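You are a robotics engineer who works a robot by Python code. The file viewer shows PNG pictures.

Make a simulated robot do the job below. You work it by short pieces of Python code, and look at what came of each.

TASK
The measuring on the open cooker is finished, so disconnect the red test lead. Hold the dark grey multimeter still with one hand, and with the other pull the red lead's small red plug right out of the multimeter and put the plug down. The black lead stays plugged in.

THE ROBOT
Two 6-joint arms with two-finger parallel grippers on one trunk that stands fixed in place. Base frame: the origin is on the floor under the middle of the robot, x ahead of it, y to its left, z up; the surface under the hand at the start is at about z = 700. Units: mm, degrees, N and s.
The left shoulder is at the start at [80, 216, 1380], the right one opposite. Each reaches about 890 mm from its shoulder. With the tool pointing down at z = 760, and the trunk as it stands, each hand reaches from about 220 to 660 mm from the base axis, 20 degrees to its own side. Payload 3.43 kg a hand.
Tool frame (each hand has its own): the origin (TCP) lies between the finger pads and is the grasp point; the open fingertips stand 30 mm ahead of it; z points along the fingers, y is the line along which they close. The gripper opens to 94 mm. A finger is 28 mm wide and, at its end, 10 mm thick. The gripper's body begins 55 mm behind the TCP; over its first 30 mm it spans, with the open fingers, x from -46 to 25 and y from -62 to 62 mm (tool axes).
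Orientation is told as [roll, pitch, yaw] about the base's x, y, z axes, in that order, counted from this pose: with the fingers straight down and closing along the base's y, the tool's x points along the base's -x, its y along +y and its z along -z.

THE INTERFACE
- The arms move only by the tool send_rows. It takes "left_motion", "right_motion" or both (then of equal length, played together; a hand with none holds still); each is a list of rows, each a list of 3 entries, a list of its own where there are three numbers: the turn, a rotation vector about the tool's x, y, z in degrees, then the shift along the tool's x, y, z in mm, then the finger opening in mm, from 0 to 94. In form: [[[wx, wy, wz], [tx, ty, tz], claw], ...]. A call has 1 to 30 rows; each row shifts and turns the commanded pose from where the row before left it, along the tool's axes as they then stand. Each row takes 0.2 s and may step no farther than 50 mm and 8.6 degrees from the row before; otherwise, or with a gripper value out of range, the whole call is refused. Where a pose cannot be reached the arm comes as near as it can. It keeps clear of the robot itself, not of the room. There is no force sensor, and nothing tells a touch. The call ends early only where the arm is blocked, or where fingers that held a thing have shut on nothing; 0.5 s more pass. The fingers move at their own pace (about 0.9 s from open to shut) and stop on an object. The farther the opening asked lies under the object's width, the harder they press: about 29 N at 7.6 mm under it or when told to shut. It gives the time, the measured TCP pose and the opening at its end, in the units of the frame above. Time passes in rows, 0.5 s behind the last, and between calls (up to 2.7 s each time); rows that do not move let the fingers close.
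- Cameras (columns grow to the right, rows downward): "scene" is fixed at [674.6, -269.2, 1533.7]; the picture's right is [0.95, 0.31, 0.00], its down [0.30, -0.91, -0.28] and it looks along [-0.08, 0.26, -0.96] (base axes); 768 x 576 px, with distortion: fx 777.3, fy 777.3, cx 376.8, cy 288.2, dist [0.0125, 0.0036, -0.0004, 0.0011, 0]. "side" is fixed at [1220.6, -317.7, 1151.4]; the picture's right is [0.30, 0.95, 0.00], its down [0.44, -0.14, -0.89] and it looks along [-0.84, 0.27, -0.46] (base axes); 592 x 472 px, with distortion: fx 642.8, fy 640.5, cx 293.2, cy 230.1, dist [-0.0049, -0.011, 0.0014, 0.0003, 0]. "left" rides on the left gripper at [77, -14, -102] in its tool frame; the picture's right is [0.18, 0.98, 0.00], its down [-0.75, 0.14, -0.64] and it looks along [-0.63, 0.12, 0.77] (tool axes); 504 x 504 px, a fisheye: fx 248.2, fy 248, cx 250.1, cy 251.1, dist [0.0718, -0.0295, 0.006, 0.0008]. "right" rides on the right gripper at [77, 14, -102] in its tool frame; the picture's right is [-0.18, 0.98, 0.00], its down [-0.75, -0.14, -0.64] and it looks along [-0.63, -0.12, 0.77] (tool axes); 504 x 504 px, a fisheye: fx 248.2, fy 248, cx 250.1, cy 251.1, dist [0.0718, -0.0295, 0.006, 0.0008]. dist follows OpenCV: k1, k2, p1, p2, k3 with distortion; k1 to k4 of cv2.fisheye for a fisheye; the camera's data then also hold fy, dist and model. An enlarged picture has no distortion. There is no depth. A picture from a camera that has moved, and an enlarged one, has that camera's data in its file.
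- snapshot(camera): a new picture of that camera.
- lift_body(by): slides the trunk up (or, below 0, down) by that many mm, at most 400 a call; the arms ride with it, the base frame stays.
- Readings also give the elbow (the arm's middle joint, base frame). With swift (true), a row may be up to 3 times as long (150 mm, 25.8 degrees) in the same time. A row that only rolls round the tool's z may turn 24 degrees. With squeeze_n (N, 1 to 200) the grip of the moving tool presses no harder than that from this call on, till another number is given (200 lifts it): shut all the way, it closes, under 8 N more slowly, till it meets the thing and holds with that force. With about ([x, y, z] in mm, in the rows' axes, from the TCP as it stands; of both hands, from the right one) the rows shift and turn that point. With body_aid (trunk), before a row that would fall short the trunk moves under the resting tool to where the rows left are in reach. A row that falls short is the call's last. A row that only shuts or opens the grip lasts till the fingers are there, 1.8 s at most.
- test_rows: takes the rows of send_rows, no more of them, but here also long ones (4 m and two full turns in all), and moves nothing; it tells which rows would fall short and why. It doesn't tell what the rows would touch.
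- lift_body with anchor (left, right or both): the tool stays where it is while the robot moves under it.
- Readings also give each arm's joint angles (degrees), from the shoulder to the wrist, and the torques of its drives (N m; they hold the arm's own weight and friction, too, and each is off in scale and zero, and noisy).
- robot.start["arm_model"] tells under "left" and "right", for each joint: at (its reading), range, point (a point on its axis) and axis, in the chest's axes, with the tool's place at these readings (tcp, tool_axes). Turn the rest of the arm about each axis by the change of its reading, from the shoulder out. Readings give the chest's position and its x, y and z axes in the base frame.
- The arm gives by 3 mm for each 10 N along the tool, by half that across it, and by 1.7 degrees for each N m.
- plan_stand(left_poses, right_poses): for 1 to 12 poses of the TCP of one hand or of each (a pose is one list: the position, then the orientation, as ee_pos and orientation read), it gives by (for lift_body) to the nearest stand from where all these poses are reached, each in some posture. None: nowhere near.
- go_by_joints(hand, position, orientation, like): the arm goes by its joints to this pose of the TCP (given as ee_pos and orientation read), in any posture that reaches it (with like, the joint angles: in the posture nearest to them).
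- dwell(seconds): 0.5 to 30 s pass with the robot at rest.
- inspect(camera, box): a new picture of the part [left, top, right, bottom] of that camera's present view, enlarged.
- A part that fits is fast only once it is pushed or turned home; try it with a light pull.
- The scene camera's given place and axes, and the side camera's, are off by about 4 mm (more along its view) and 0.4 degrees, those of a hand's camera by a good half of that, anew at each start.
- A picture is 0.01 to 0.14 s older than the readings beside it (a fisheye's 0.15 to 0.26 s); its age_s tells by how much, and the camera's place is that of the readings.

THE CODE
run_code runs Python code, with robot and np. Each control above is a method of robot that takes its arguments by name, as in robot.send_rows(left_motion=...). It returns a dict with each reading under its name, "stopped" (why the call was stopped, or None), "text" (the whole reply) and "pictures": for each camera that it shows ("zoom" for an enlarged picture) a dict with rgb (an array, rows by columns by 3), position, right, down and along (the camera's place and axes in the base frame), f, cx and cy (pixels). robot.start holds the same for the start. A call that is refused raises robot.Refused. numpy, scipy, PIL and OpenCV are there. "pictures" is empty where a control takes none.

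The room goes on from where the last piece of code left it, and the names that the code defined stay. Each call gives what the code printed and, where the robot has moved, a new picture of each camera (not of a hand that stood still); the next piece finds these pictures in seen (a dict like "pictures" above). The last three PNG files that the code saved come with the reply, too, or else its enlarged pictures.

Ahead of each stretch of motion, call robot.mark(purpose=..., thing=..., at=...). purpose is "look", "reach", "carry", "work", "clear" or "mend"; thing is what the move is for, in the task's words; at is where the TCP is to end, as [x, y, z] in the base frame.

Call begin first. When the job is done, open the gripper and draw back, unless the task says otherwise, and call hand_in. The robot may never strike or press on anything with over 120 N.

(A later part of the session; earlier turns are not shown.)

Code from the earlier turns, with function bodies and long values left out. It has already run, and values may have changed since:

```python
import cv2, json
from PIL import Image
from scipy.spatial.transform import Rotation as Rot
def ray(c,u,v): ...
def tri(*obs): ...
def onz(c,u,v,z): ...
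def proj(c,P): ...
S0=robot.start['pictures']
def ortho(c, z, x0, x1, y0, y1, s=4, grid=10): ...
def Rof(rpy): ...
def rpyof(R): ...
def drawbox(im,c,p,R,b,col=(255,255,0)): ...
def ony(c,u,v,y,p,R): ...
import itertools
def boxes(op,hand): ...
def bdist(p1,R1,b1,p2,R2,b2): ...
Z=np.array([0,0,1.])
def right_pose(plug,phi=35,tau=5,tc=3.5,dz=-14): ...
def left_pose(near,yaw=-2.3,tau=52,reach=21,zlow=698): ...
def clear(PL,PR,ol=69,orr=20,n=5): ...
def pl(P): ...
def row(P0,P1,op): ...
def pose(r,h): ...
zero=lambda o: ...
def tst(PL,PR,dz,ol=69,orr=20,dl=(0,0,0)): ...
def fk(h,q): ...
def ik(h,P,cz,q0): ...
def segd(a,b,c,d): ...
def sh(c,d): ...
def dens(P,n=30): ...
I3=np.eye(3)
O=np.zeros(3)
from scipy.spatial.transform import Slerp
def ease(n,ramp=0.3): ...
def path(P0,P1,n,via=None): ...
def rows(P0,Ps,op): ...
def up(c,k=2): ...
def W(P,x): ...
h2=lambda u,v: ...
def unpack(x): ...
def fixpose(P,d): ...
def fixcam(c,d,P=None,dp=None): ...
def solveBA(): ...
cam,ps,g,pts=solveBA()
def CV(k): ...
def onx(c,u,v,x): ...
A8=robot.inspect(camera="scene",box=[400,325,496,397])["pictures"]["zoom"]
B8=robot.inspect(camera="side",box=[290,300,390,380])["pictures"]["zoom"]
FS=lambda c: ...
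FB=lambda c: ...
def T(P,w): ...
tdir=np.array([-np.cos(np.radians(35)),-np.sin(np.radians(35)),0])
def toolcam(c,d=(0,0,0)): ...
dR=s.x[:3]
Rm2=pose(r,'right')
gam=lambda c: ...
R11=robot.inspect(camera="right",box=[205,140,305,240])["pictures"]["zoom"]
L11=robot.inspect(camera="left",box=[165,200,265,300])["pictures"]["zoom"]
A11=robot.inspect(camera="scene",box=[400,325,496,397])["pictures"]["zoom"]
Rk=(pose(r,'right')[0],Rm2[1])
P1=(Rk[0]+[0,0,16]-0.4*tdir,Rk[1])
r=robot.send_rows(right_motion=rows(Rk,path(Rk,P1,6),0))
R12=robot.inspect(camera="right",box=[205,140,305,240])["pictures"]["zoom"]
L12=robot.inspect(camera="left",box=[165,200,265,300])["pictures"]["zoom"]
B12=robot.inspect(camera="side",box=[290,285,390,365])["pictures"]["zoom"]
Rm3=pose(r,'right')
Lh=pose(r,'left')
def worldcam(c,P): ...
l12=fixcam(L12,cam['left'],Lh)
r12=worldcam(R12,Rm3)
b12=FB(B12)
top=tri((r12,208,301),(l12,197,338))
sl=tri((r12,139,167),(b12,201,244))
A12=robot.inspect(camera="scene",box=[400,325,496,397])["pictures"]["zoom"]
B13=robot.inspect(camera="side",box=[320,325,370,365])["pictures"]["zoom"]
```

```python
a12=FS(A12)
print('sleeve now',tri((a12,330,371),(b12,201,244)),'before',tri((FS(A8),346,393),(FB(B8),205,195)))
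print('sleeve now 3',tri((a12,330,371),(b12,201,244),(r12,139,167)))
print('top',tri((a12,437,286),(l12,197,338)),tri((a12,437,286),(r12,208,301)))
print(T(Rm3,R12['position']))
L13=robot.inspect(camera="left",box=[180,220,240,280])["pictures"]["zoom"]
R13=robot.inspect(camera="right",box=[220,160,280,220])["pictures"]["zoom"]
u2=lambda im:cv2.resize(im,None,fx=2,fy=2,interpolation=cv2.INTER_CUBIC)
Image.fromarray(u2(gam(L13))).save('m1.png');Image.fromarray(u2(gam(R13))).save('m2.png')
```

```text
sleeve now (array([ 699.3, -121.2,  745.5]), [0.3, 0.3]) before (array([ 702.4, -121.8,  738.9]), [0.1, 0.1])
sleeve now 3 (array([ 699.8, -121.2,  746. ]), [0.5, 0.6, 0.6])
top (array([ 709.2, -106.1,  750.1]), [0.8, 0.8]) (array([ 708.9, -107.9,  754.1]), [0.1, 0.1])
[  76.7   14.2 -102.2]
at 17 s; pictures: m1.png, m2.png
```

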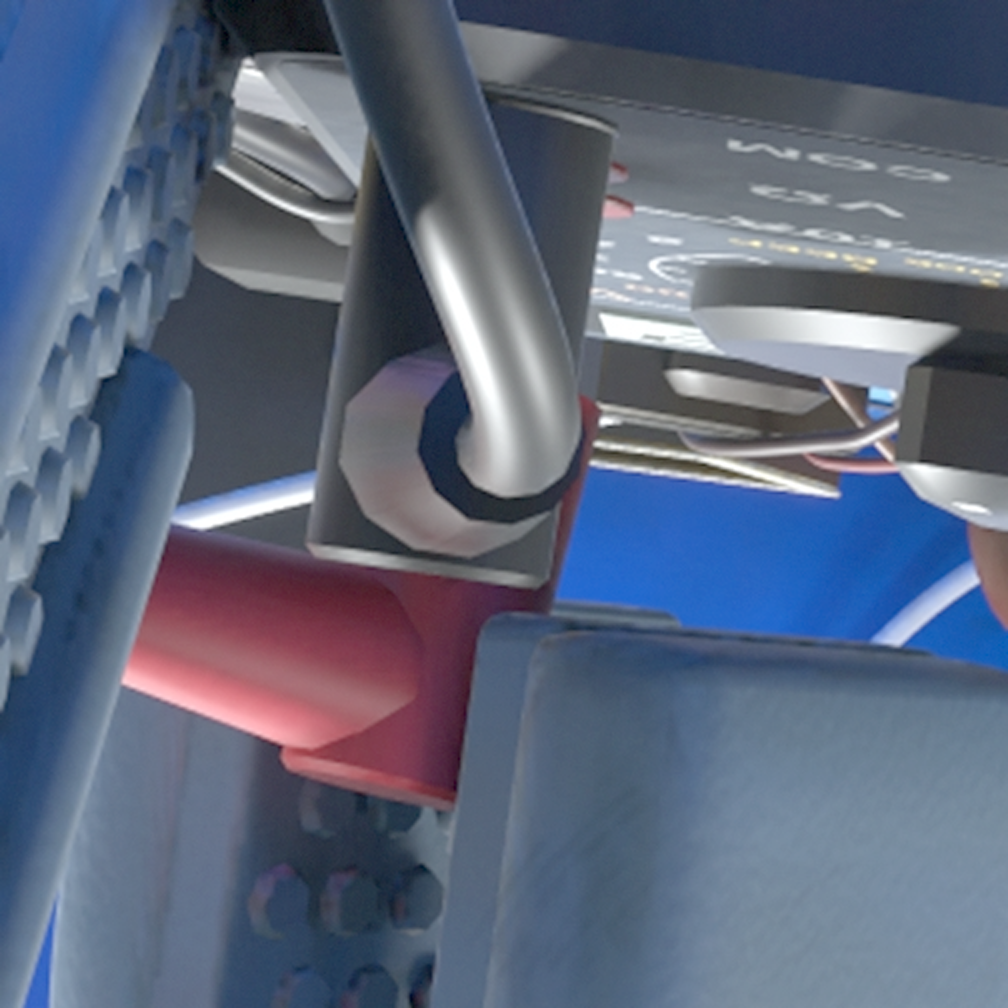

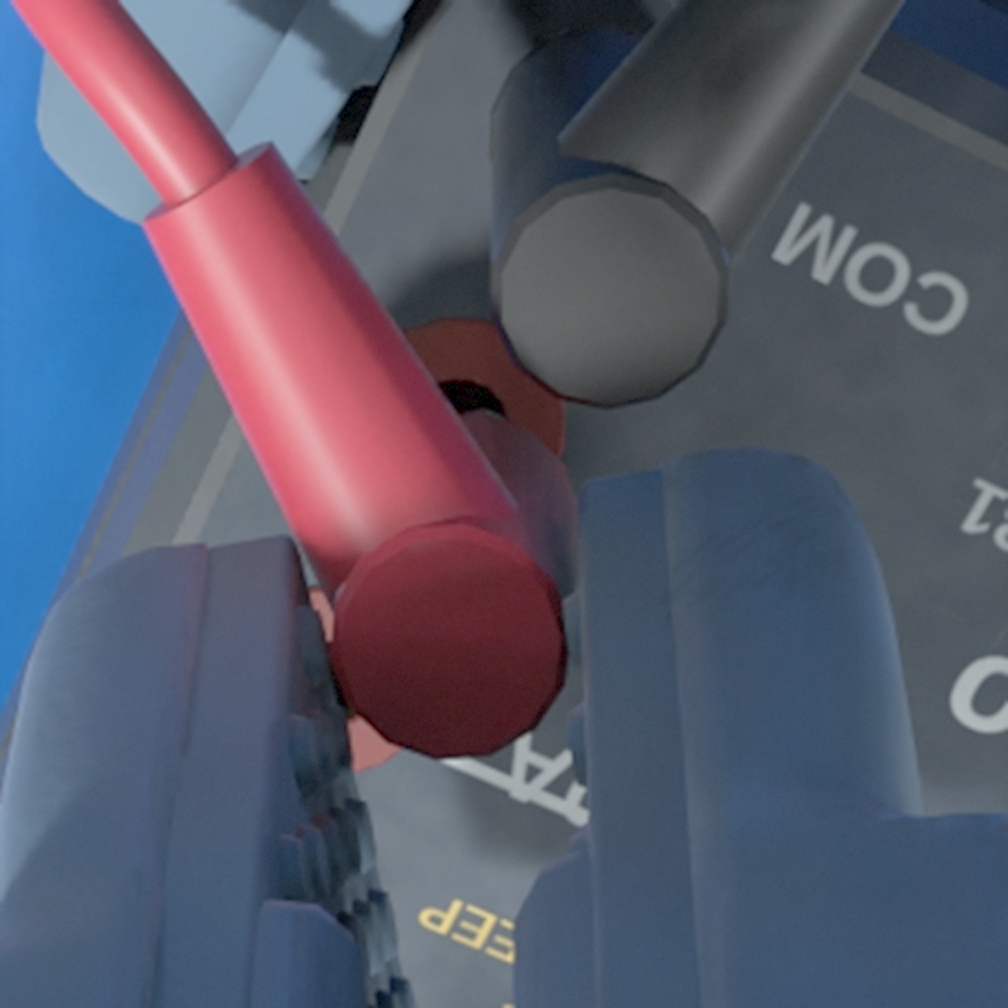

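```python
P2=(P1[0]+[0,0,4]+0.5*tdir,P1[1])
r=robot.send_rows(right_motion=rows(P1,path(P1,P2,3),0));print(r['right_ee_pos'],r['right_opening'],r['stopped'],r['left_ee_pos'],r['left_joint torques'],r['right_joint torques'])
L14=robot.inspect(camera="left",box=[180,220,240,280])["pictures"]["zoom"]
R14=robot.inspect(camera="right",box=[220,160,280,220])["pictures"]["zoom"]
B14=robot.inspect(camera="side",box=[320,325,370,365])["pictures"]["zoom"]
Image.fromarray(np.vstack([np.hstack([gam(L13),gam(R13)]),np.hstack([gam(L14),gam(R14)])])).save('m1.png');Image.fromarray(gam(B14)).save('m2.png')
```

```text
[719.1, -101.9, 780.2] 7.8 None [679.5, -80.7, 732.7] [0.19, 17.27, 0.06, 5.98, -0.22, 0.63, 0.13] [0.52, 21.93, 0.55, 5.97, -0.07, 0.0, -0.07]
at 18 s; pictures: scene, right, side, m1.png, m2.png
```

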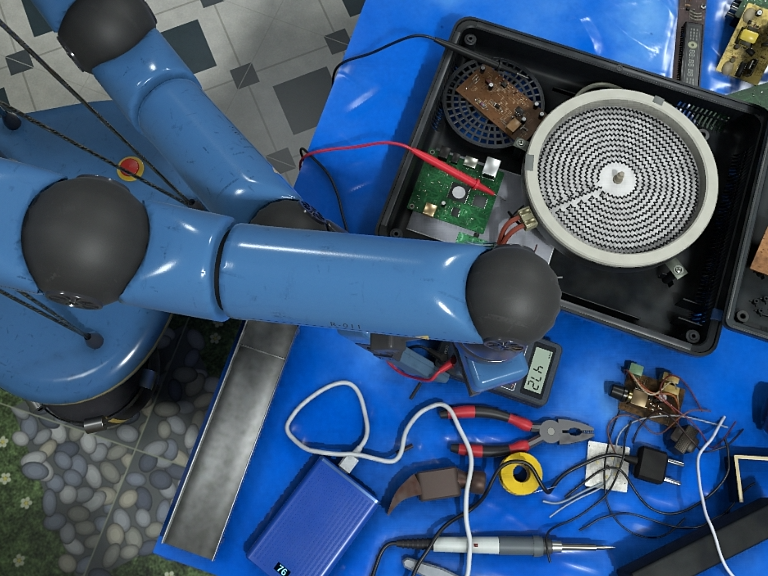

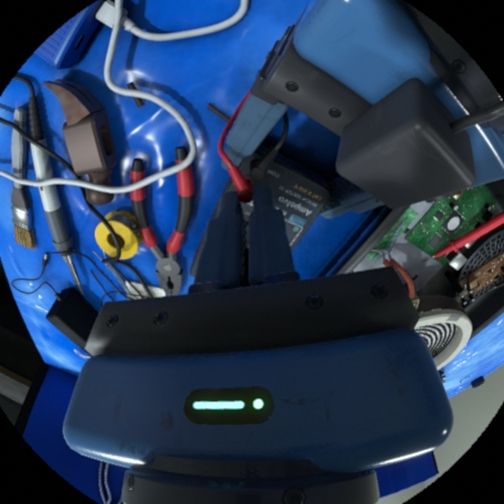

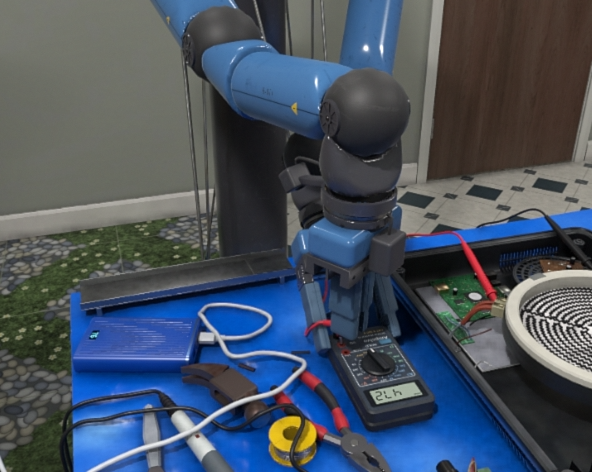

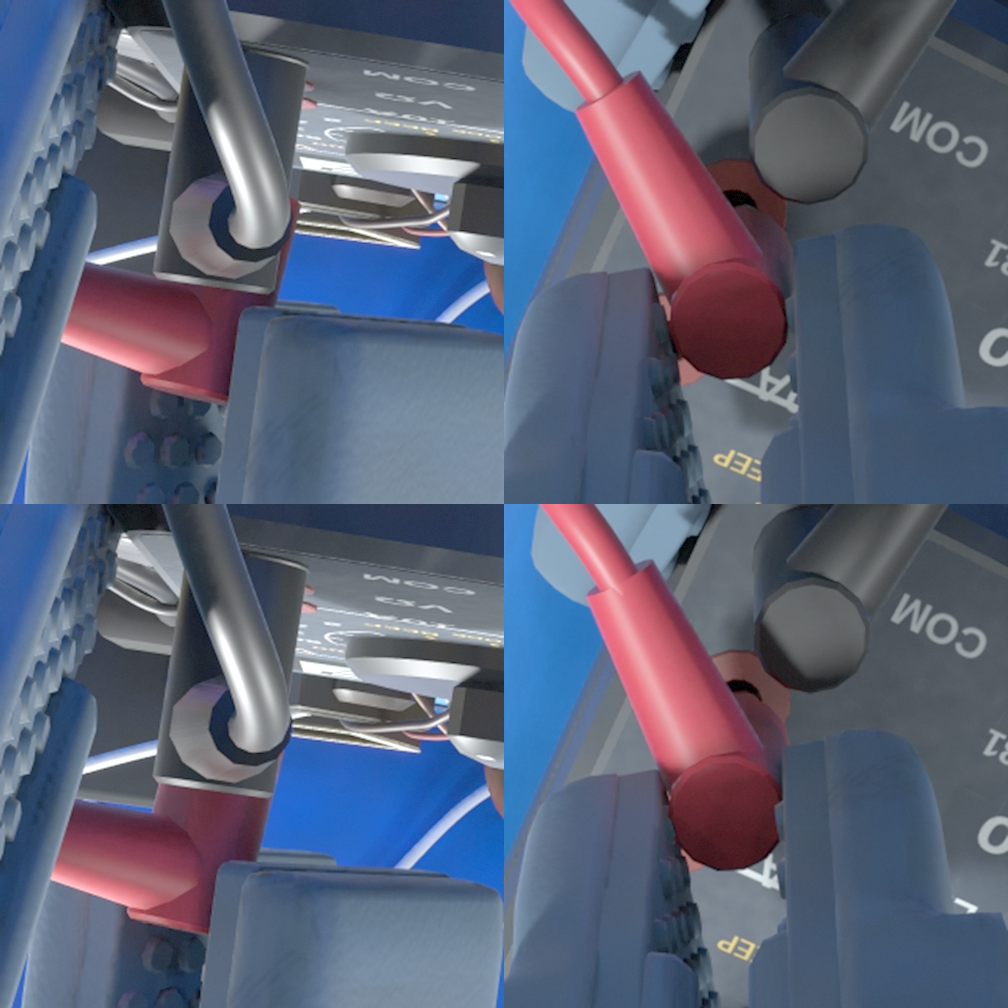

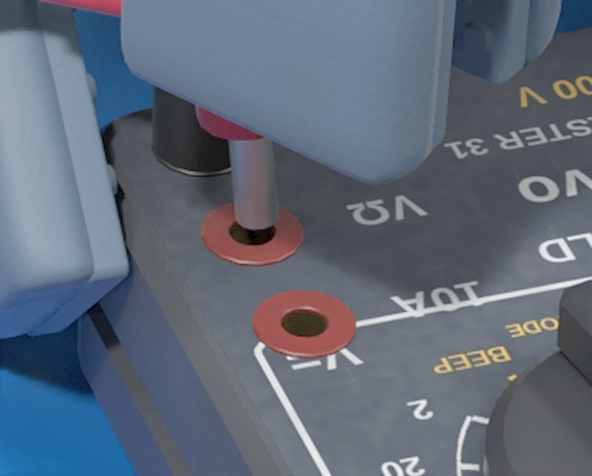

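```python
Rm4=pose(r,'right');Lh=pose(r,'left')
r14=worldcam(R14,Rm4);l14=fixcam(L14,cam['left'],Lh);b14=FB(B14)
top=tri((r14,220,308),(l14,180,416));print(top,T(Rm4,top[0]))
pin=onx(b14,256,222,712);print(pin,T(Rm4,pin))
topT=T(Rm4,top[0]);pinT=T(Rm4,pin);slT=onz(toolcam(R14,dR),117,76,topT[2]+4.5);print(slT)
def frame(a,s):
    a=a/np.linalg.norm(a);s=s-a*(s@a);s/=np.linalg.norm(s);return np.stack([a,s,np.cross(a,s)],1)
def place_pose(pinw,lean=40,sdir=(-1,-0.15,0)):
    s=np.array(sdir,float);s/=np.linalg.norm(s);side=np.cross(Z,s)
    a=np.cos(np.radians(lean))*Z+np.sin(np.radians(lean))*side
    R=frame(a,s)@frame(topT-pinT,slT-topT).T
    return np.array(pinw)-R@pinT,R
PP=place_pose((637,-124,702));print(pl(PP),'top',W(PP,topT).round(),'sleeve',W(PP,slT).round())
obst={'stub':((675,685),(-153,-129),(690,703.5)),'meter':((688,815),(-121,-45),(690,727)),'table':((0,1000),(-900,900),(600,700)),
 'blackwire':((635,702),(-111,-95),(690,744)),'white':((575,700),(-240,-158),(690,706)),'bank':((540,760),(-400,-205),(690,725))}
for k,o in obst.items(): print(k,min((round(bdist(*PP,b,O,I3,o),1),n) for n,b in boxes(18,'right').items()))
print(ik('right',PP,1126.2,r['right_joint angles']))
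im=ortho(FS(S0['scene']),700,540,760,-230,-60,s=4)
f=lambda p:(int((p[0]-540)*4),int((-60-p[1])*4))
cv2.line(im,f(W(PP,pinT)),f(W(PP,topT)),(255,128,0),5);cv2.line(im,f(W(PP,slT)),f(W(PP,topT)),(255,128,0),5)
for k in('tip+1','tip-1'):
    C=[f(W(PP,c)) for c in itertools.product(*boxes(18,'right')[k])];cv2.polylines(im,[cv2.convexHull(np.array(C))],True,(0,255,0),1)
Image.fromarray(im).save('o1.png')
```

```text
(array([ 710.4, -107.5,  752.5]), [1.2, 1.2]) [ 9.5  0.4 28. ]
[ 712.  -106.2  727.8] [ 6.6  0.4 52.6]
[27.8 -4.8 32.5]
[654.3447356550666, -157.78644949479727, 738.9880517950239, 39.901877417592935, 15.111678120529062, 0.8785711234979304] top [ 639. -140.  721.] sleeve [ 620. -141.  719.]
stub (np.float64(15.3), 'tip-1')
meter (np.float64(23.3), 'tip+1')
table (np.float64(1.4), 'tip-1')
blackwire (np.float64(12.8), 'tip+1')
white (np.float64(0.7), 'tip-1')
bank (np.float64(17.2), 'rail')
(array([   6.74827686,   50.80045235,    0.        ,   39.49222624,
         39.50498859, -106.69533964,    4.03331208]), np.float64(1.4358296408593207e-13), array([[  79.6       , -215.6       , 1228.3       ],
       [  79.60000002, -215.59996891, 1126.4       ],
       [ 163.3263002 , -225.51149581, 1057.70219587],
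       [ 381.80615807, -251.2836034 ,  926.08912595],
       [ 482.91435182, -263.34369488,  889.68009752],
       [ 697.39319277, -288.65771674,  890.7923394 ],
       [ 682.69276878, -243.97135816,  838.95579927]]))
at 18 s; pictures: o1.png
```

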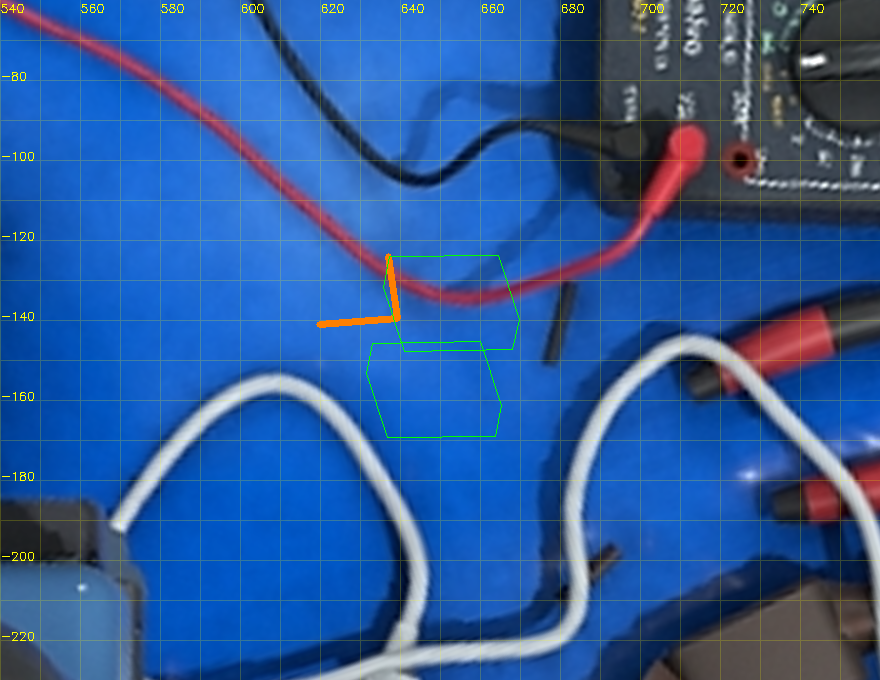

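```python
topT=np.array([11.3,0.3,25]);pinT=np.array([6.6,0.4,52.3])
Rp=Rof([35,0,0]);PP=(np.array([640,-124,701.5])-Rp@pinT,Rp);print(pl(PP))
for k,o in obst.items(): print(k,min((round(bdist(*PP,b,O,I3,o),1),n) for n,b in boxes(18,'right').items()))
P3=(Rm4[0]+[-3,-32,16],Rm4[1])
pR=path(Rm4,P3,6,via=[Rm4[0]+[0,0,16]])
print([float(clear(Lh,P,69,8,1)[0][0]) for P in pR])
rm=rows(Rm4,pR,0);t=robot.test_rows(right_motion=rm)['text'];print(t)
if t.startswith('every'):
    robot.mark(purpose="carry",thing="red lead's small red plug",at=PP[0].round(1).tolist())
    r=robot.send_rows(right_motion=rm);print(r['text'])
    R15=robot.inspect(camera="right",box=[220,160,280,220])["pictures"]["zoom"]
    B15=robot.inspect(camera="side",box=[280,285,380,365])["pictures"]["zoom"]
```

```text
[646.6, -154.3257084388753, 744.1122213417739, 35.0, 0.0, 0.0]
stub (np.float64(15.3), 'tip-1')
meter (np.float64(27.6), 'tip+1')
table (np.float64(8.6), 'tip-1')
blackwire (np.float64(10.6), 'tip+1')
white (np.float64(5.9), 'tip-1')
bank (np.float64(28.5), 'fin-1')
[20.2, 22.5, 22.6, 22.5, 23.0, 22.9]
every row is in reach
time_s: 19.4
left_ee_pos: [679.5, -80.7, 732.7]
left_orientation: [-0.3, -48.0, -2.1]
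left_opening: 69.5
left_joint angles: [-32.9, 30.4, 0.0, 73.0, -25.3, -62.0, 34.1]
left_joint torques: [0.05, 17.15, 0.12, 6.2, -0.29, 0.57, 0.12]
left_elbow: [261.8, 98.2, 832.7]
right_ee_pos: [717.0, -132.6, 795.6]
right_orientation: [0.2, 1.9, 35.3]
right_opening: 7.8
right_joint angles: [-7.7, 58.9, 0.0, 43.1, -0.7, -103.8, -27.7]
right_joint torques: [0.06, 22.28, 0.47, 5.65, -0.14, 0.07, 0.02]
right_elbow: [404.6, -173.7, 970.2]
right joints allow a turn about the tool's z of: [200.0, -140.0]
trunk travel left (down, up): [-457.0, 383.0]
chest position: [1.1, -0.2, 1126.2]
chest axes: [[1.0, 0.0, -0.0002], [0.0, 1.0, 0.0], [0.0002, 0.0, 1.0]]
at 19 s; pictures: scene, right, side, 112_zoom.png, 113_zoom.png
```

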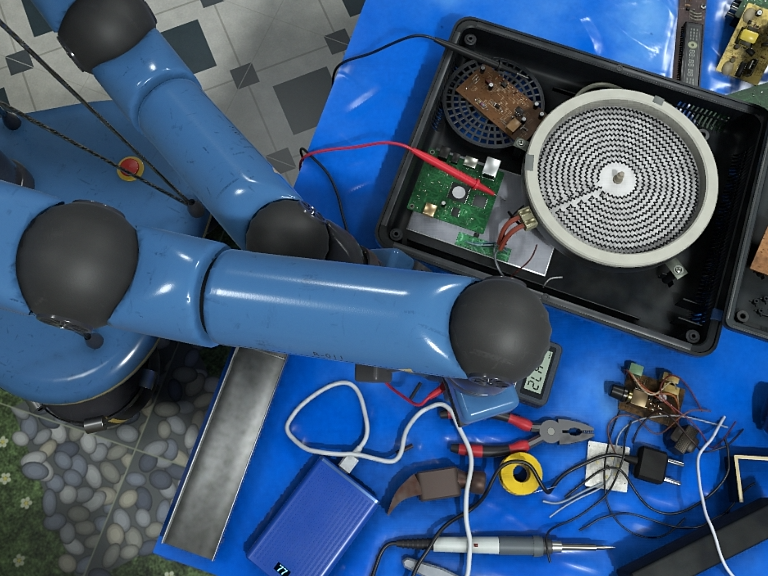

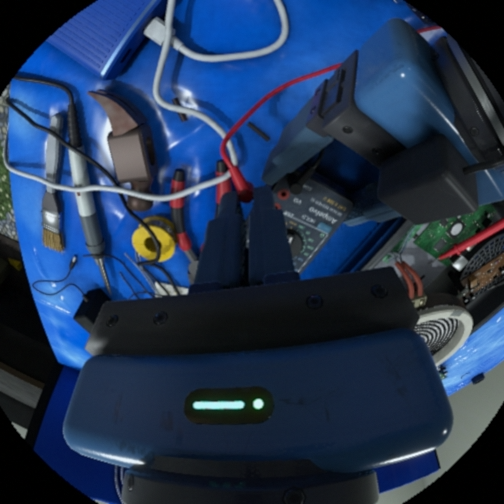

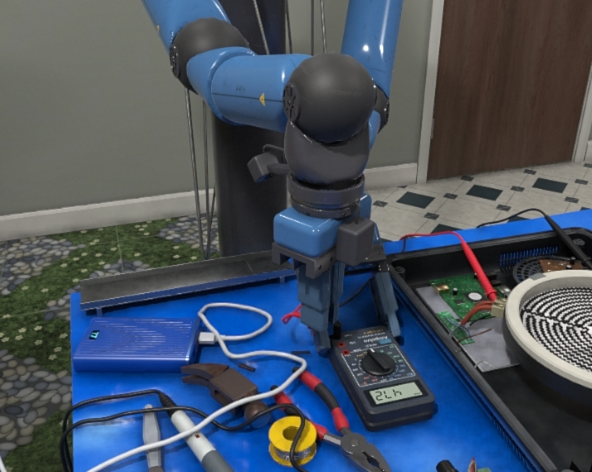

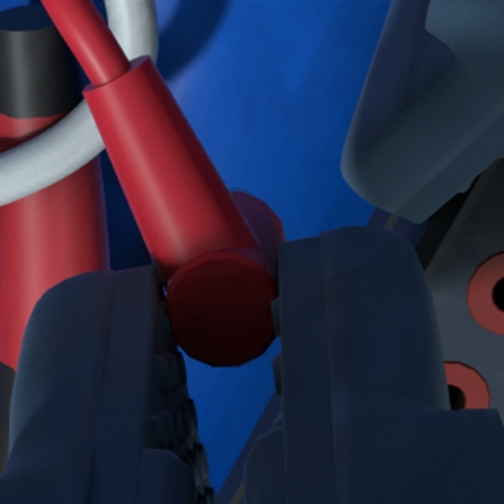

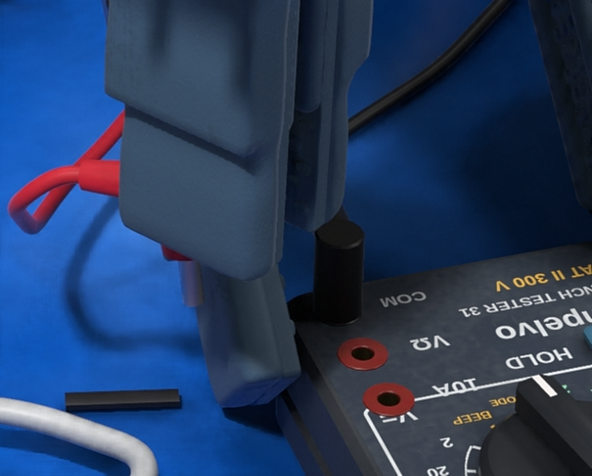

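```python
Rm5=pose(r,'right');Lh=pose(r,'left')
b15=FB(B15);o,d=ray(b15,194,303);o=Rm5[1].T@(o-Rm5[0]);d=Rm5[1].T@d
for y in(-1,0,1,2): print((o+d*(y-o[1])/d[1]).round(1))
sl=tri((b15,80,176),(worldcam(R15,Rm5),117,74));print('sleeve',T(Rm5,sl[0]),sl[1])
zL=Lh[1][:,2]
Lend=(np.array([590,-25,830.]),Lh[1])
pL=path(Lh,Lend,9,via=[Lh[0]-45*zL,Lh[0]-90*zL,Lh[0]-115*zL])+[Lend]*6
pR=[Rm5]*2+path(Rm5,PP,13,via=[[680,-165,795],[PP[0][0],PP[0][1]-4,775]])
cooker=((578,700),(-11,320),(695,752))
for a,b in zip(pL,pR):
    print(a[0].round(),b[0].round(),W(b,pinT).round(),[(float(x),y,z) for x,y,z in clear(a,b,77,8,1)],round(min(bdist(*a,q,O,I3,cooker) for q in boxes(77,'left').values())),
      min((round(bdist(*b,q,O,I3,o)),k) for q in boxes(8,'right').values() for k,o in obst.items()))
lm=rows(Lh,pL,77);rm=rows(Rm5,pR,0)
print(robot.test_rows(left_motion=lm,right_motion=rm)['text'])
```

```text
[ 6.5 -1.  51.2]
[ 7.1  0.  52.2]
[ 7.8  1.  53.1]
[ 8.5  2.  54.1]
sleeve [28.4 -4.9 31.7] [0.3, 0.3]
[674. -80. 738.] [ 717. -133.  796.] [ 710. -137.  744.] [(23.0, 'fin-1', 'tip+1')] 14 (25, 'blackwire')
[660. -80. 750.] [ 717. -133.  796.] [ 710. -137.  744.] [(23.5, 'tip-1', 'tip+1')] 14 (25, 'blackwire')
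[642. -79. 766.] [ 715. -134.  796.] [ 707. -138.  743.] [(24.4, 'tip-1', 'tip+1')] 14 (25, 'blackwire')
[626. -77. 781.] [ 709. -139.  795.] [ 701. -141.  743.] [(33.4, 'tip-1', 'tip+1')] 18 (25, 'blackwire')
[613. -72. 795.] [ 700. -145.  794.] [ 691. -144.  742.] [(38.2, 'tip-1', 'fin+1')] 18 (25, 'blackwire')
[602. -64. 807.] [ 690. -150.  792.] [ 681. -146.  740.] [(45.4, 'tip-1', 'fin+1')] 25 (26, 'blackwire')
[594. -50. 818.] [ 680. -154.  788.] [ 671. -146.  737.] [(51.8, 'fin-1', 'rail')] 36 (26, 'blackwire')
[591. -33. 827.] [ 672. -156.  784.] [ 662. -144.  733.] [(59.8, 'fin-1', 'rail')] 44 (25, 'blackwire')
[590. -25. 830.] [ 664. -158.  778.] [ 655. -142.  729.] [(65.4, 'fin-1', 'rail')] 47 (23, 'blackwire')
[590. -25. 830.] [ 658. -158.  772.] [ 648. -139.  724.] [(65.2, 'fin-1', 'rail')] 47 (21, 'blackwire')
[590. -25. 830.] [ 653. -157.  765.] [ 644. -135.  719.] [(65.7, 'fin-1', 'rail')] 47 (19, 'blackwire')
[590. -25. 830.] [ 649. -156.  758.] [ 641. -131.  712.] [(67.0, 'fin-1', 'rail')] 47 (17, 'blackwire')
[590. -25. 830.] [ 647. -155.  751.] [ 640. -127.  707.] [(69.0, 'fin-1', 'rail')] 47 (14, 'white')
[590. -25. 830.] [ 647. -155.  746.] [ 640. -125.  703.] [(69.8, 'tip-1', 'rail')] 47 (11, 'white')
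[590. -25. 830.] [ 647. -154.  744.] [ 640. -124.  702.] [(70.2, 'tip-1', 'rail')] 47 (11, 'white')
every row is in reach
at 19 s; pictures: scene, side
```

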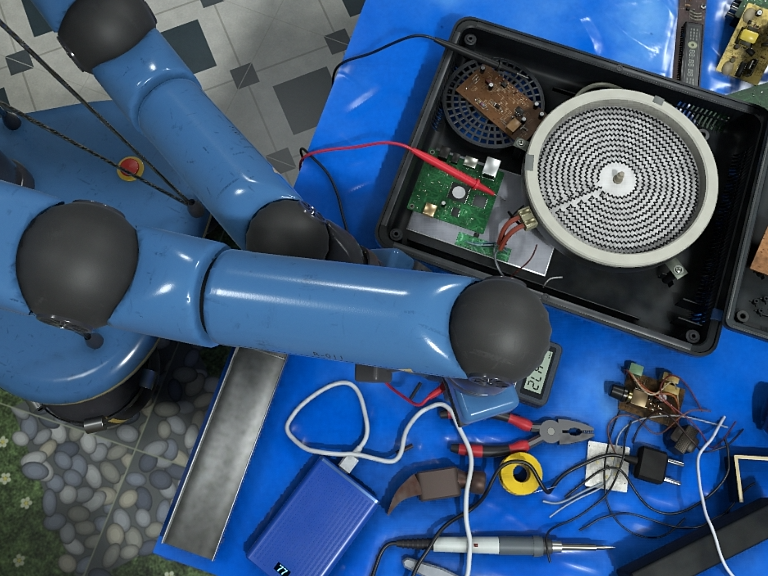

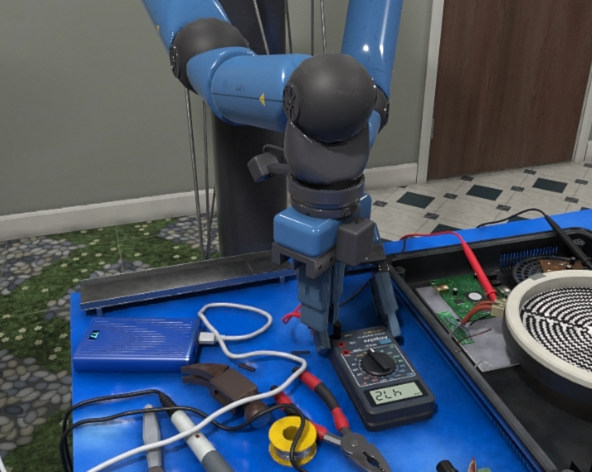

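```python
robot.mark(purpose="clear",thing="dark grey multimeter",at=Lend[0].tolist())
r=robot.send_rows(left_motion=[zero(77)]);print(r['left_opening'],r['right_opening'],r['stopped'])
if r['left_opening']>74:
    robot.mark(purpose="carry",thing="red lead's small red plug",at=PP[0].round(1).tolist())
    r=robot.send_rows(left_motion=lm,right_motion=rm);print(r['text'])
R16=robot.inspect(camera="right",box=[190,110,310,230])["pictures"]["zoom"]
B16=robot.inspect(camera="side",box=[255,280,355,360])["pictures"]["zoom"]
A16=robot.inspect(camera="scene",box=[320,310,460,415])["pictures"]["zoom"]
```

```text
77.3 7.8 None
time_s: 23.5
left_ee_pos: [590.2, -24.8, 830.9]
left_orientation: [-0.3, -48.0, -2.1]
left_opening: 77.3
left_joint angles: [-33.2, 19.7, 0.0, 109.2, -22.4, -85.4, 23.7]
left_joint torques: [0.26, 13.7, 0.16, 6.25, -0.33, 0.91, 0.09]
left_elbow: [210.3, 129.2, 799.7]
right_ee_pos: [646.6, -154.7, 743.2]
right_orientation: [34.7, 0.0, -0.2]
right_opening: 7.8
right_joint angles: [5.6, 38.1, 0.0, 67.2, 36.2, -105.6, 4.5]
right_joint torques: [0.33, 17.94, 0.55, 6.12, 0.62, 0.18, 0.0]
right_elbow: [332.0, -237.7, 864.7]
left joints allow a turn about the tool's z of: [190.0, -140.0]
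right joints allow a turn about the tool's z of: [160.0, -170.0]
trunk travel left (down, up): [-457.0, 383.0]
chest position: [1.1, -0.2, 1126.2]
chest axes: [[1.0, 0.0, -0.0002], [0.0, 1.0, 0.0001], [0.0002, -0.0001, 1.0]]
at 24 s; pictures: scene, right, left, side, 119_zoom.png, 120_zoom.png, 121_zoom.png
```

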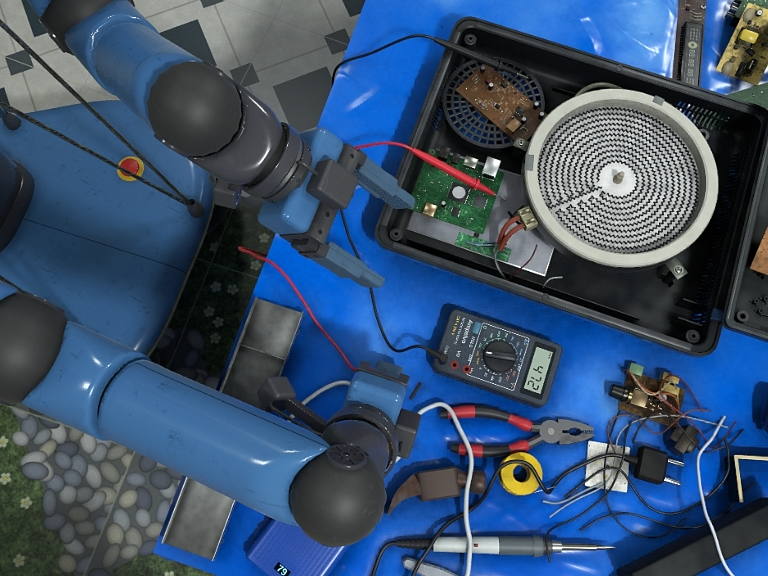

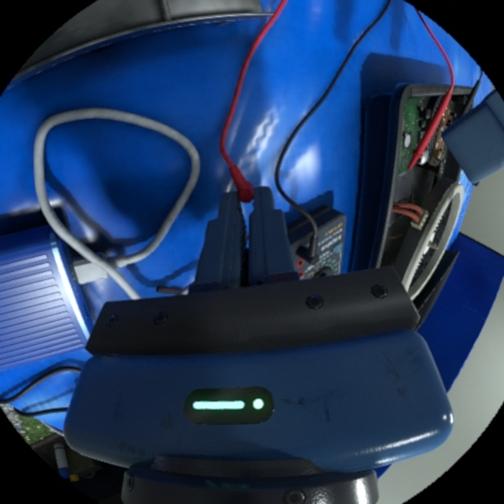

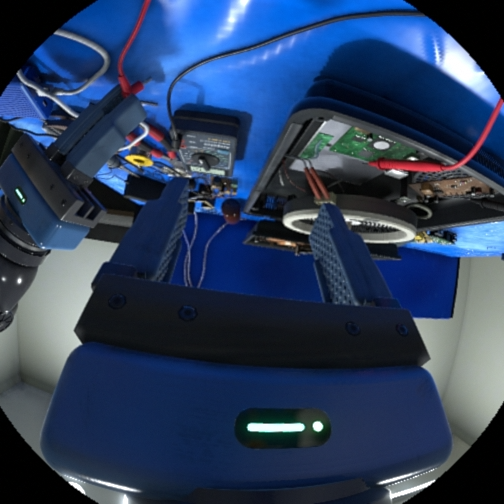

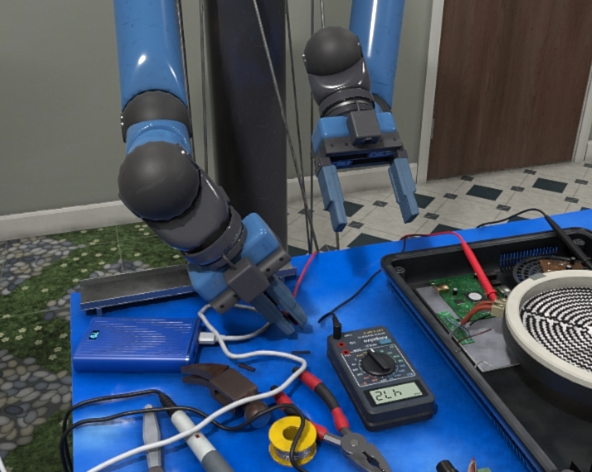

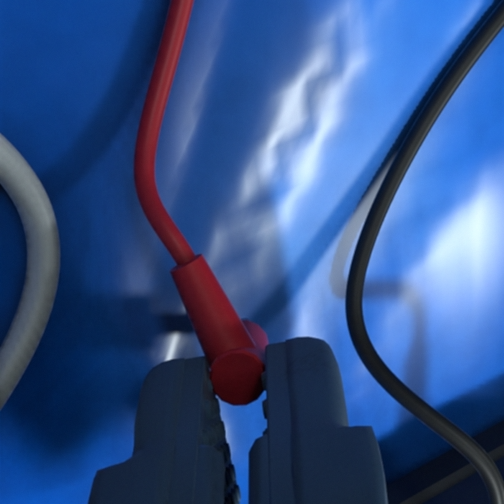

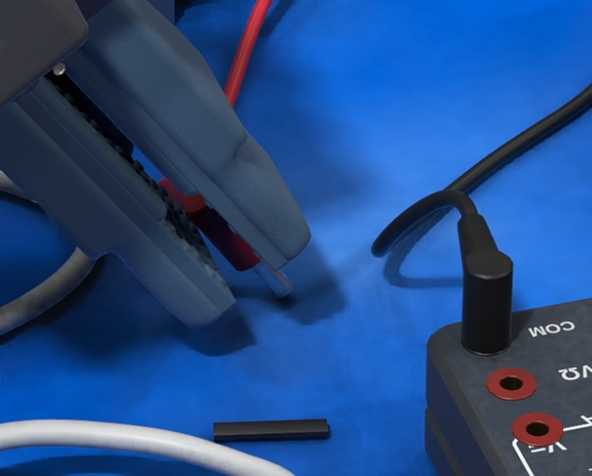

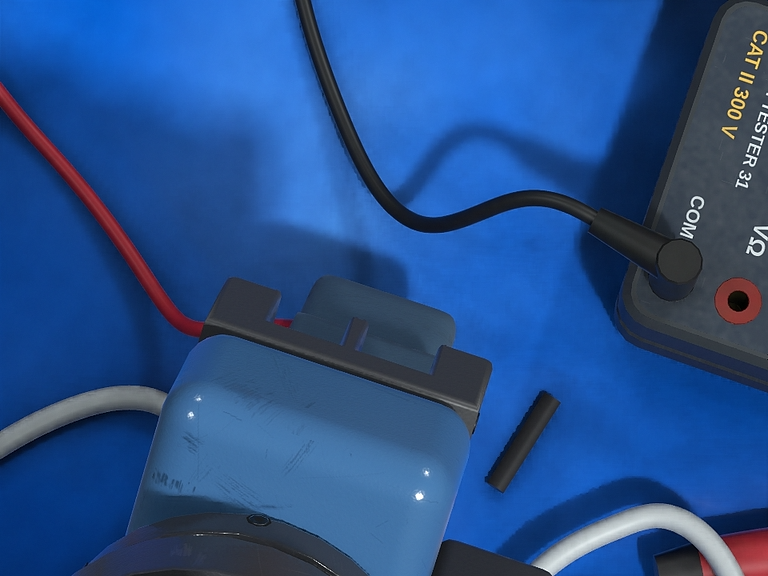

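```python
Rm6=pose(r,'right');Le=pose(r,'left')
print(W(Rm6,pinT).round(1),onx(FB(B16),286,291,640))
L17=robot.inspect(camera="left",box=[105,50,175,120])["pictures"]["zoom"]
A17=robot.inspect(camera="scene",box=[190,190,410,355])["pictures"]["zoom"]
B17=robot.inspect(camera="side",box=[275,305,325,345])["pictures"]["zoom"]
Image.fromarray(gam(L17)).save('m0.png');Image.fromarray(gam(A17)).save('m1.png');Image.fromarray(gam(B17)).save('m2.png')
```

```text
[ 640.1 -124.6  700.4] [ 640.  -124.9  700.7]
at 24 s; pictures: m0.png, m1.png, m2.png
```

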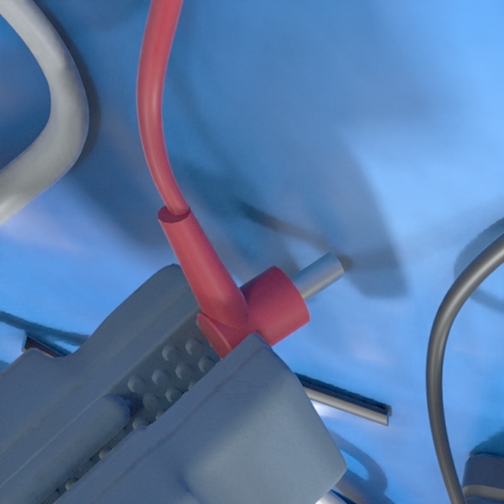

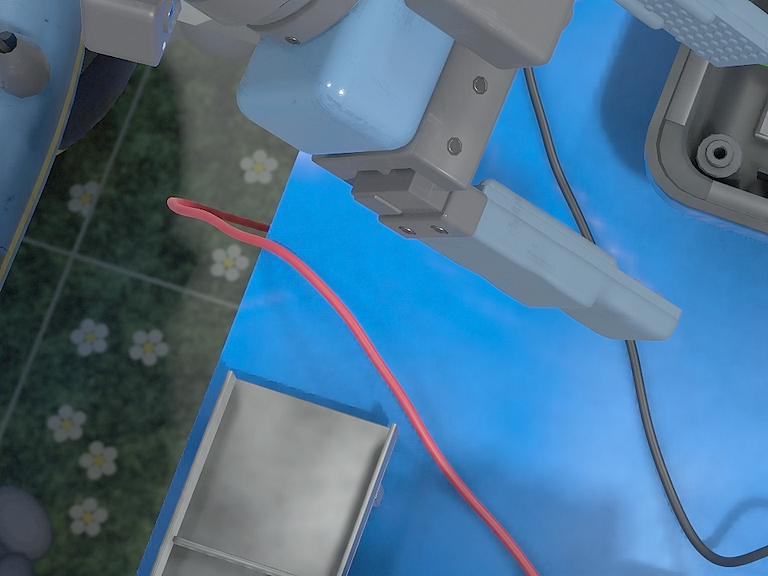

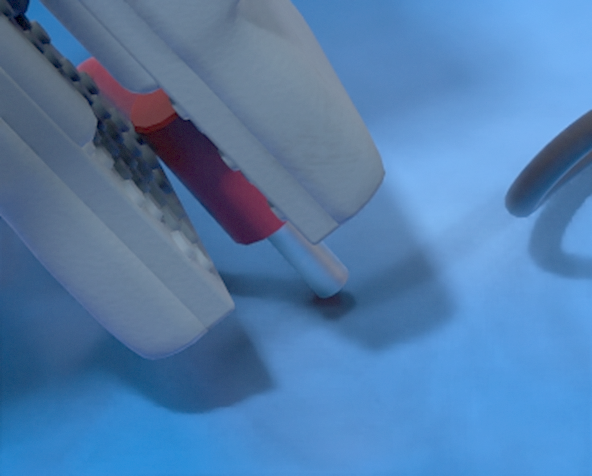

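```python
Rend=(np.array([635,-225,840.]),Rof([22,0,0]))
robot.mark(purpose="clear",thing="red lead's small red plug",at=Rend[0].tolist())
r=robot.send_rows(right_motion=[row(Rm6,(Rm6[0]+[0,0,-1],Rm6[1]),0),zero(19)]);print(r['right_ee_pos'],r['right_opening'],r['stopped'])
L18=robot.inspect(camera="left",box=[95,30,185,120])["pictures"]["zoom"]
B18=robot.inspect(camera="side",box=[255,280,355,360])["pictures"]["zoom"]
```

```text
[646.3, -154.5, 742.5] 18.9 None
at 24 s; pictures: scene, right, side, 127_zoom.png, 128_zoom.png
```

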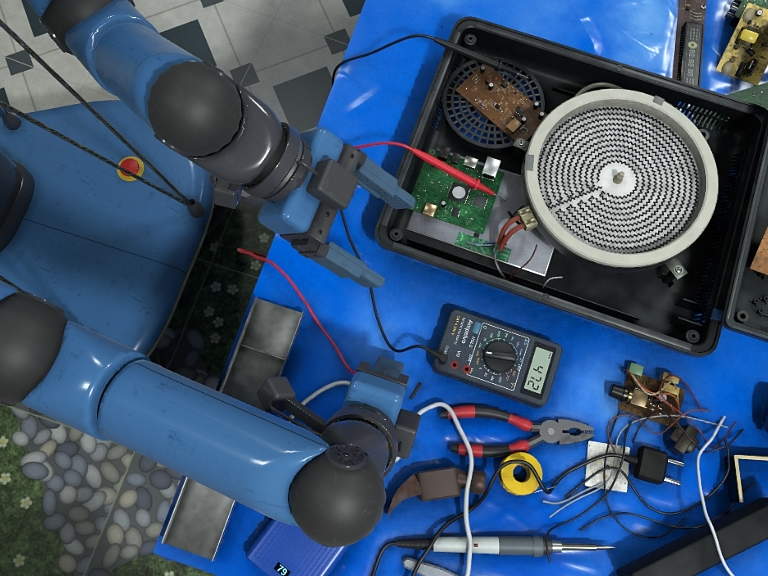

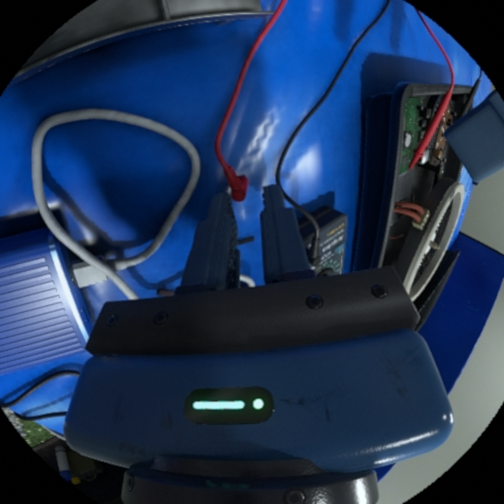

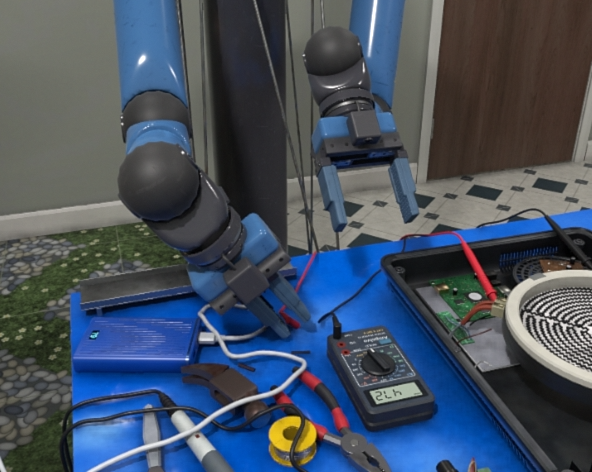

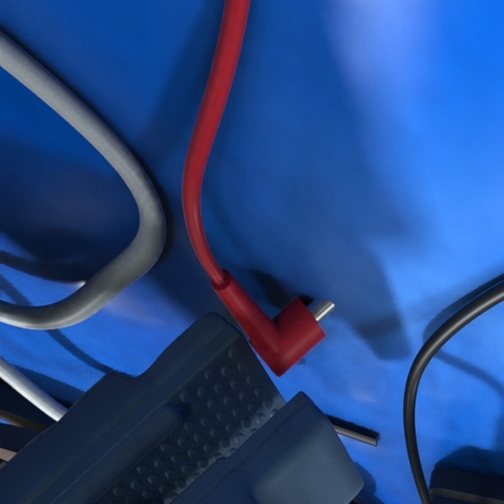

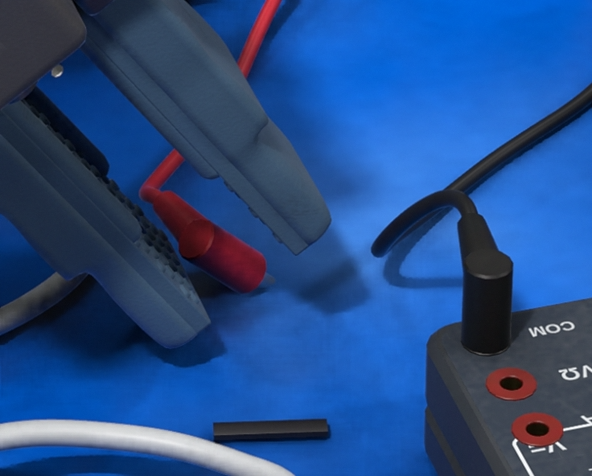

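```python
Rm7=pose(r,'right')
Pa=(Rm7[0]+[2,-9,1],Rm7[1])
pR=[(Rm7[0]+np.array(d),Rm7[1]) for d in ([.3,-1.5,0],[1,-4.5,0],[2,-9,1])]
sl=Slerp([0,1],Rot.from_matrix([Pa[1],Rend[1]]))
for u in (.06,.17,.35,.56,.76,.92,1):
    pR.append(((1-u)**2*Pa[0]+2*u*(1-u)*(Pa[0]+[2,-30,35])+u*u*Rend[0],sl(u).as_matrix()))
print([min((round(bdist(*b,q,O,I3,o),1),k) for q in boxes(19,'right').values() for k,o in obst.items()) for b in pR[:5]])
rm=rows(Rm7,pR,[19]*5+[70]*5);t=robot.test_rows(right_motion=rm)['text'];print(t)
if t.startswith('every'):
    r=robot.send_rows(right_motion=rm);print(r['text'])
A19=robot.inspect(camera="scene",box=[330,270,570,450])["pictures"]["zoom"]
B19=robot.inspect(camera="side",box=[255,280,445,435])["pictures"]["zoom"]
```

```text
[(np.float64(2.9), 'white'), (np.float64(0.7), 'white'), (np.float64(1.7), 'white'), (np.float64(6.0), 'white'), (np.float64(14.4), 'white')]
right hand would fall short: row 8, 9, 10 (row 8: joint 5 at its end (1 is at the shoulder); short by 22.0 mm and 2.0 degrees; the last pose is in reach with the trunk moved by 100.0 mm; with body_aid the robot looks for a place from which the rows are in reach)
at 24 s; pictures: scene, side, 131_zoom.png, 132_zoom.png
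```

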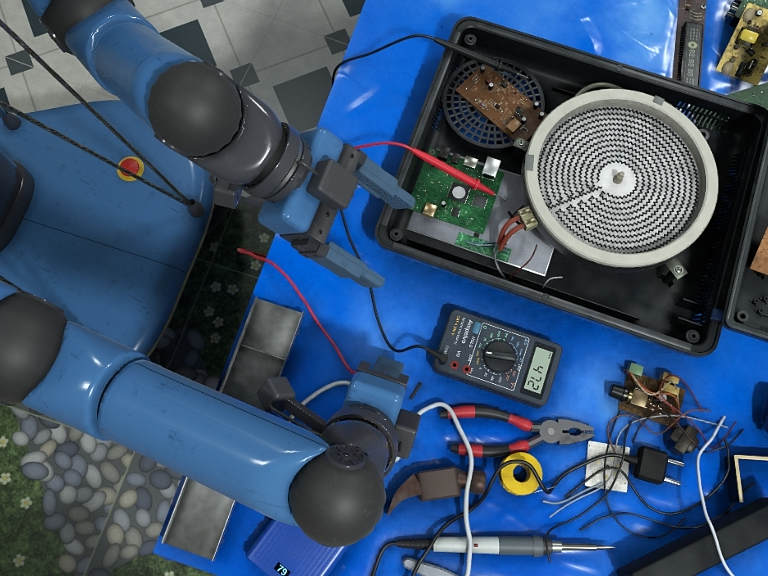

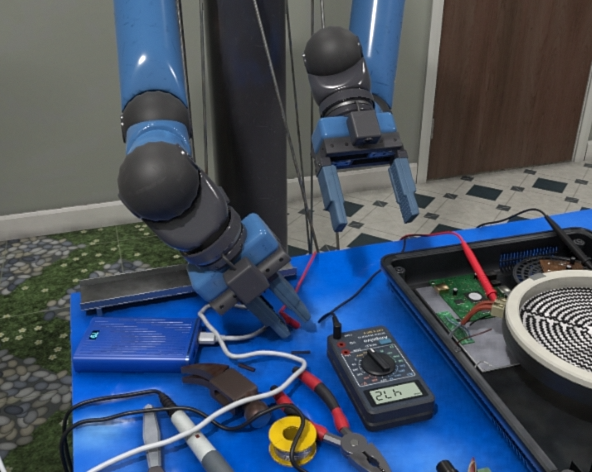

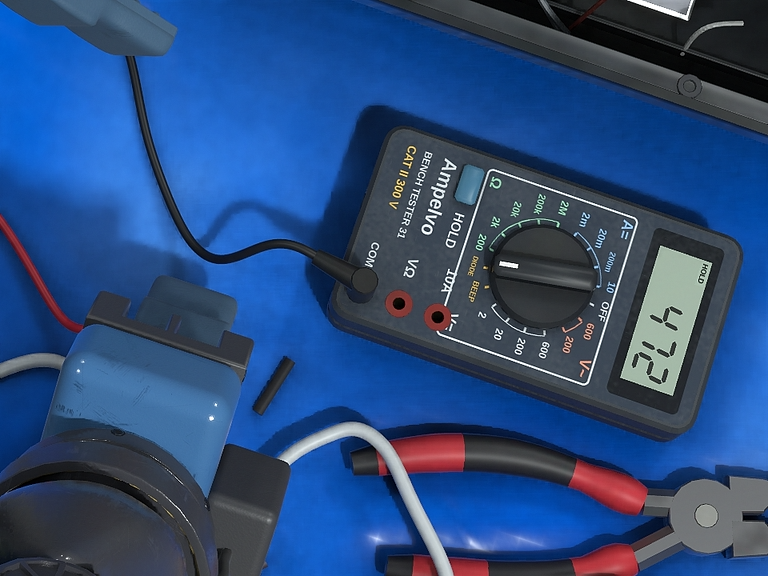

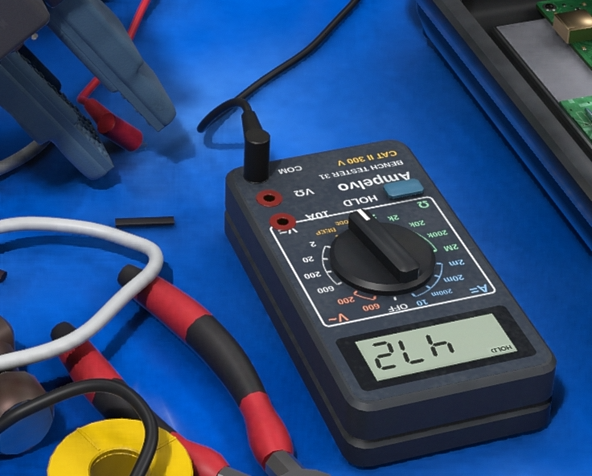

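```python
Rend=(np.array([635,-230,835.]),Rof([25,-22,0]))
pR=pR[:3]
sl=Slerp([0,1],Rot.from_matrix([Pa[1],Rend[1]]))
for u in (.06,.17,.35,.56,.76,.92,1):
    pR.append(((1-u)**2*Pa[0]+2*u*(1-u)*(Pa[0]+[2,-30,40])+u*u*Rend[0],sl(u).as_matrix()))
print([min((round(bdist(*b,q,O,I3,o),1),k) for q in boxes(19,'right').values() for k,o in obst.items()) for b in pR[:6]])
rm=rows(Rm7,pR,[19]*5+[70]*5);t=robot.test_rows(right_motion=rm)['text'];print(t)
if t.startswith('every'):
    robot.mark(purpose="clear",thing="red lead's small red plug",at=Rend[0].tolist())
    r=robot.send_rows(right_motion=rm);print(r['text'])
A19=robot.inspect(camera="scene",box=[330,270,570,450])["pictures"]["zoom"]
B19=robot.inspect(camera="side",box=[255,280,445,435])["pictures"]["zoom"]
```

```text
[(np.float64(2.9), 'white'), (np.float64(0.7), 'white'), (np.float64(1.7), 'white'), (np.float64(6.3), 'white'), (np.float64(14.8), 'white'), (np.float64(21.5), 'bank')]
every row is in reach
time_s: 26.9
left_ee_pos: [590.2, -24.7, 830.8]
left_orientation: [-0.3, -48.0, -2.1]
left_opening: 77.3
left_joint angles: [-33.2, 19.7, 0.0, 109.2, -22.4, -85.4, 23.7]
left_joint torques: [0.18, 14.07, 0.01, 6.23, -0.27, 0.89, 0.12]
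left_elbow: [210.3, 129.2, 799.7]
right_ee_pos: [634.7, -229.8, 834.9]
right_orientation: [25.4, -22.1, 0.1]
right_opening: 70.0
right_joint angles: [12.0, 32.1, 0.0, 96.4, 31.3, -109.3, -1.4]
right_joint torques: [0.62, 16.4, 0.43, 5.15, 0.42, 0.52, -0.07]
right_elbow: [297.1, -262.5, 835.7]
right joints allow a turn about the tool's z of: [170.0, -170.0]
trunk travel left (down, up): [-457.0, 383.0]
chest position: [1.2, -0.2, 1126.2]
chest axes: [[1.0, 0.0, -0.0002], [0.0, 1.0, 0.0001], [0.0002, -0.0001, 1.0]]
at 27 s; pictures: scene, right, side, 136_zoom.png, 137_zoom.png
```

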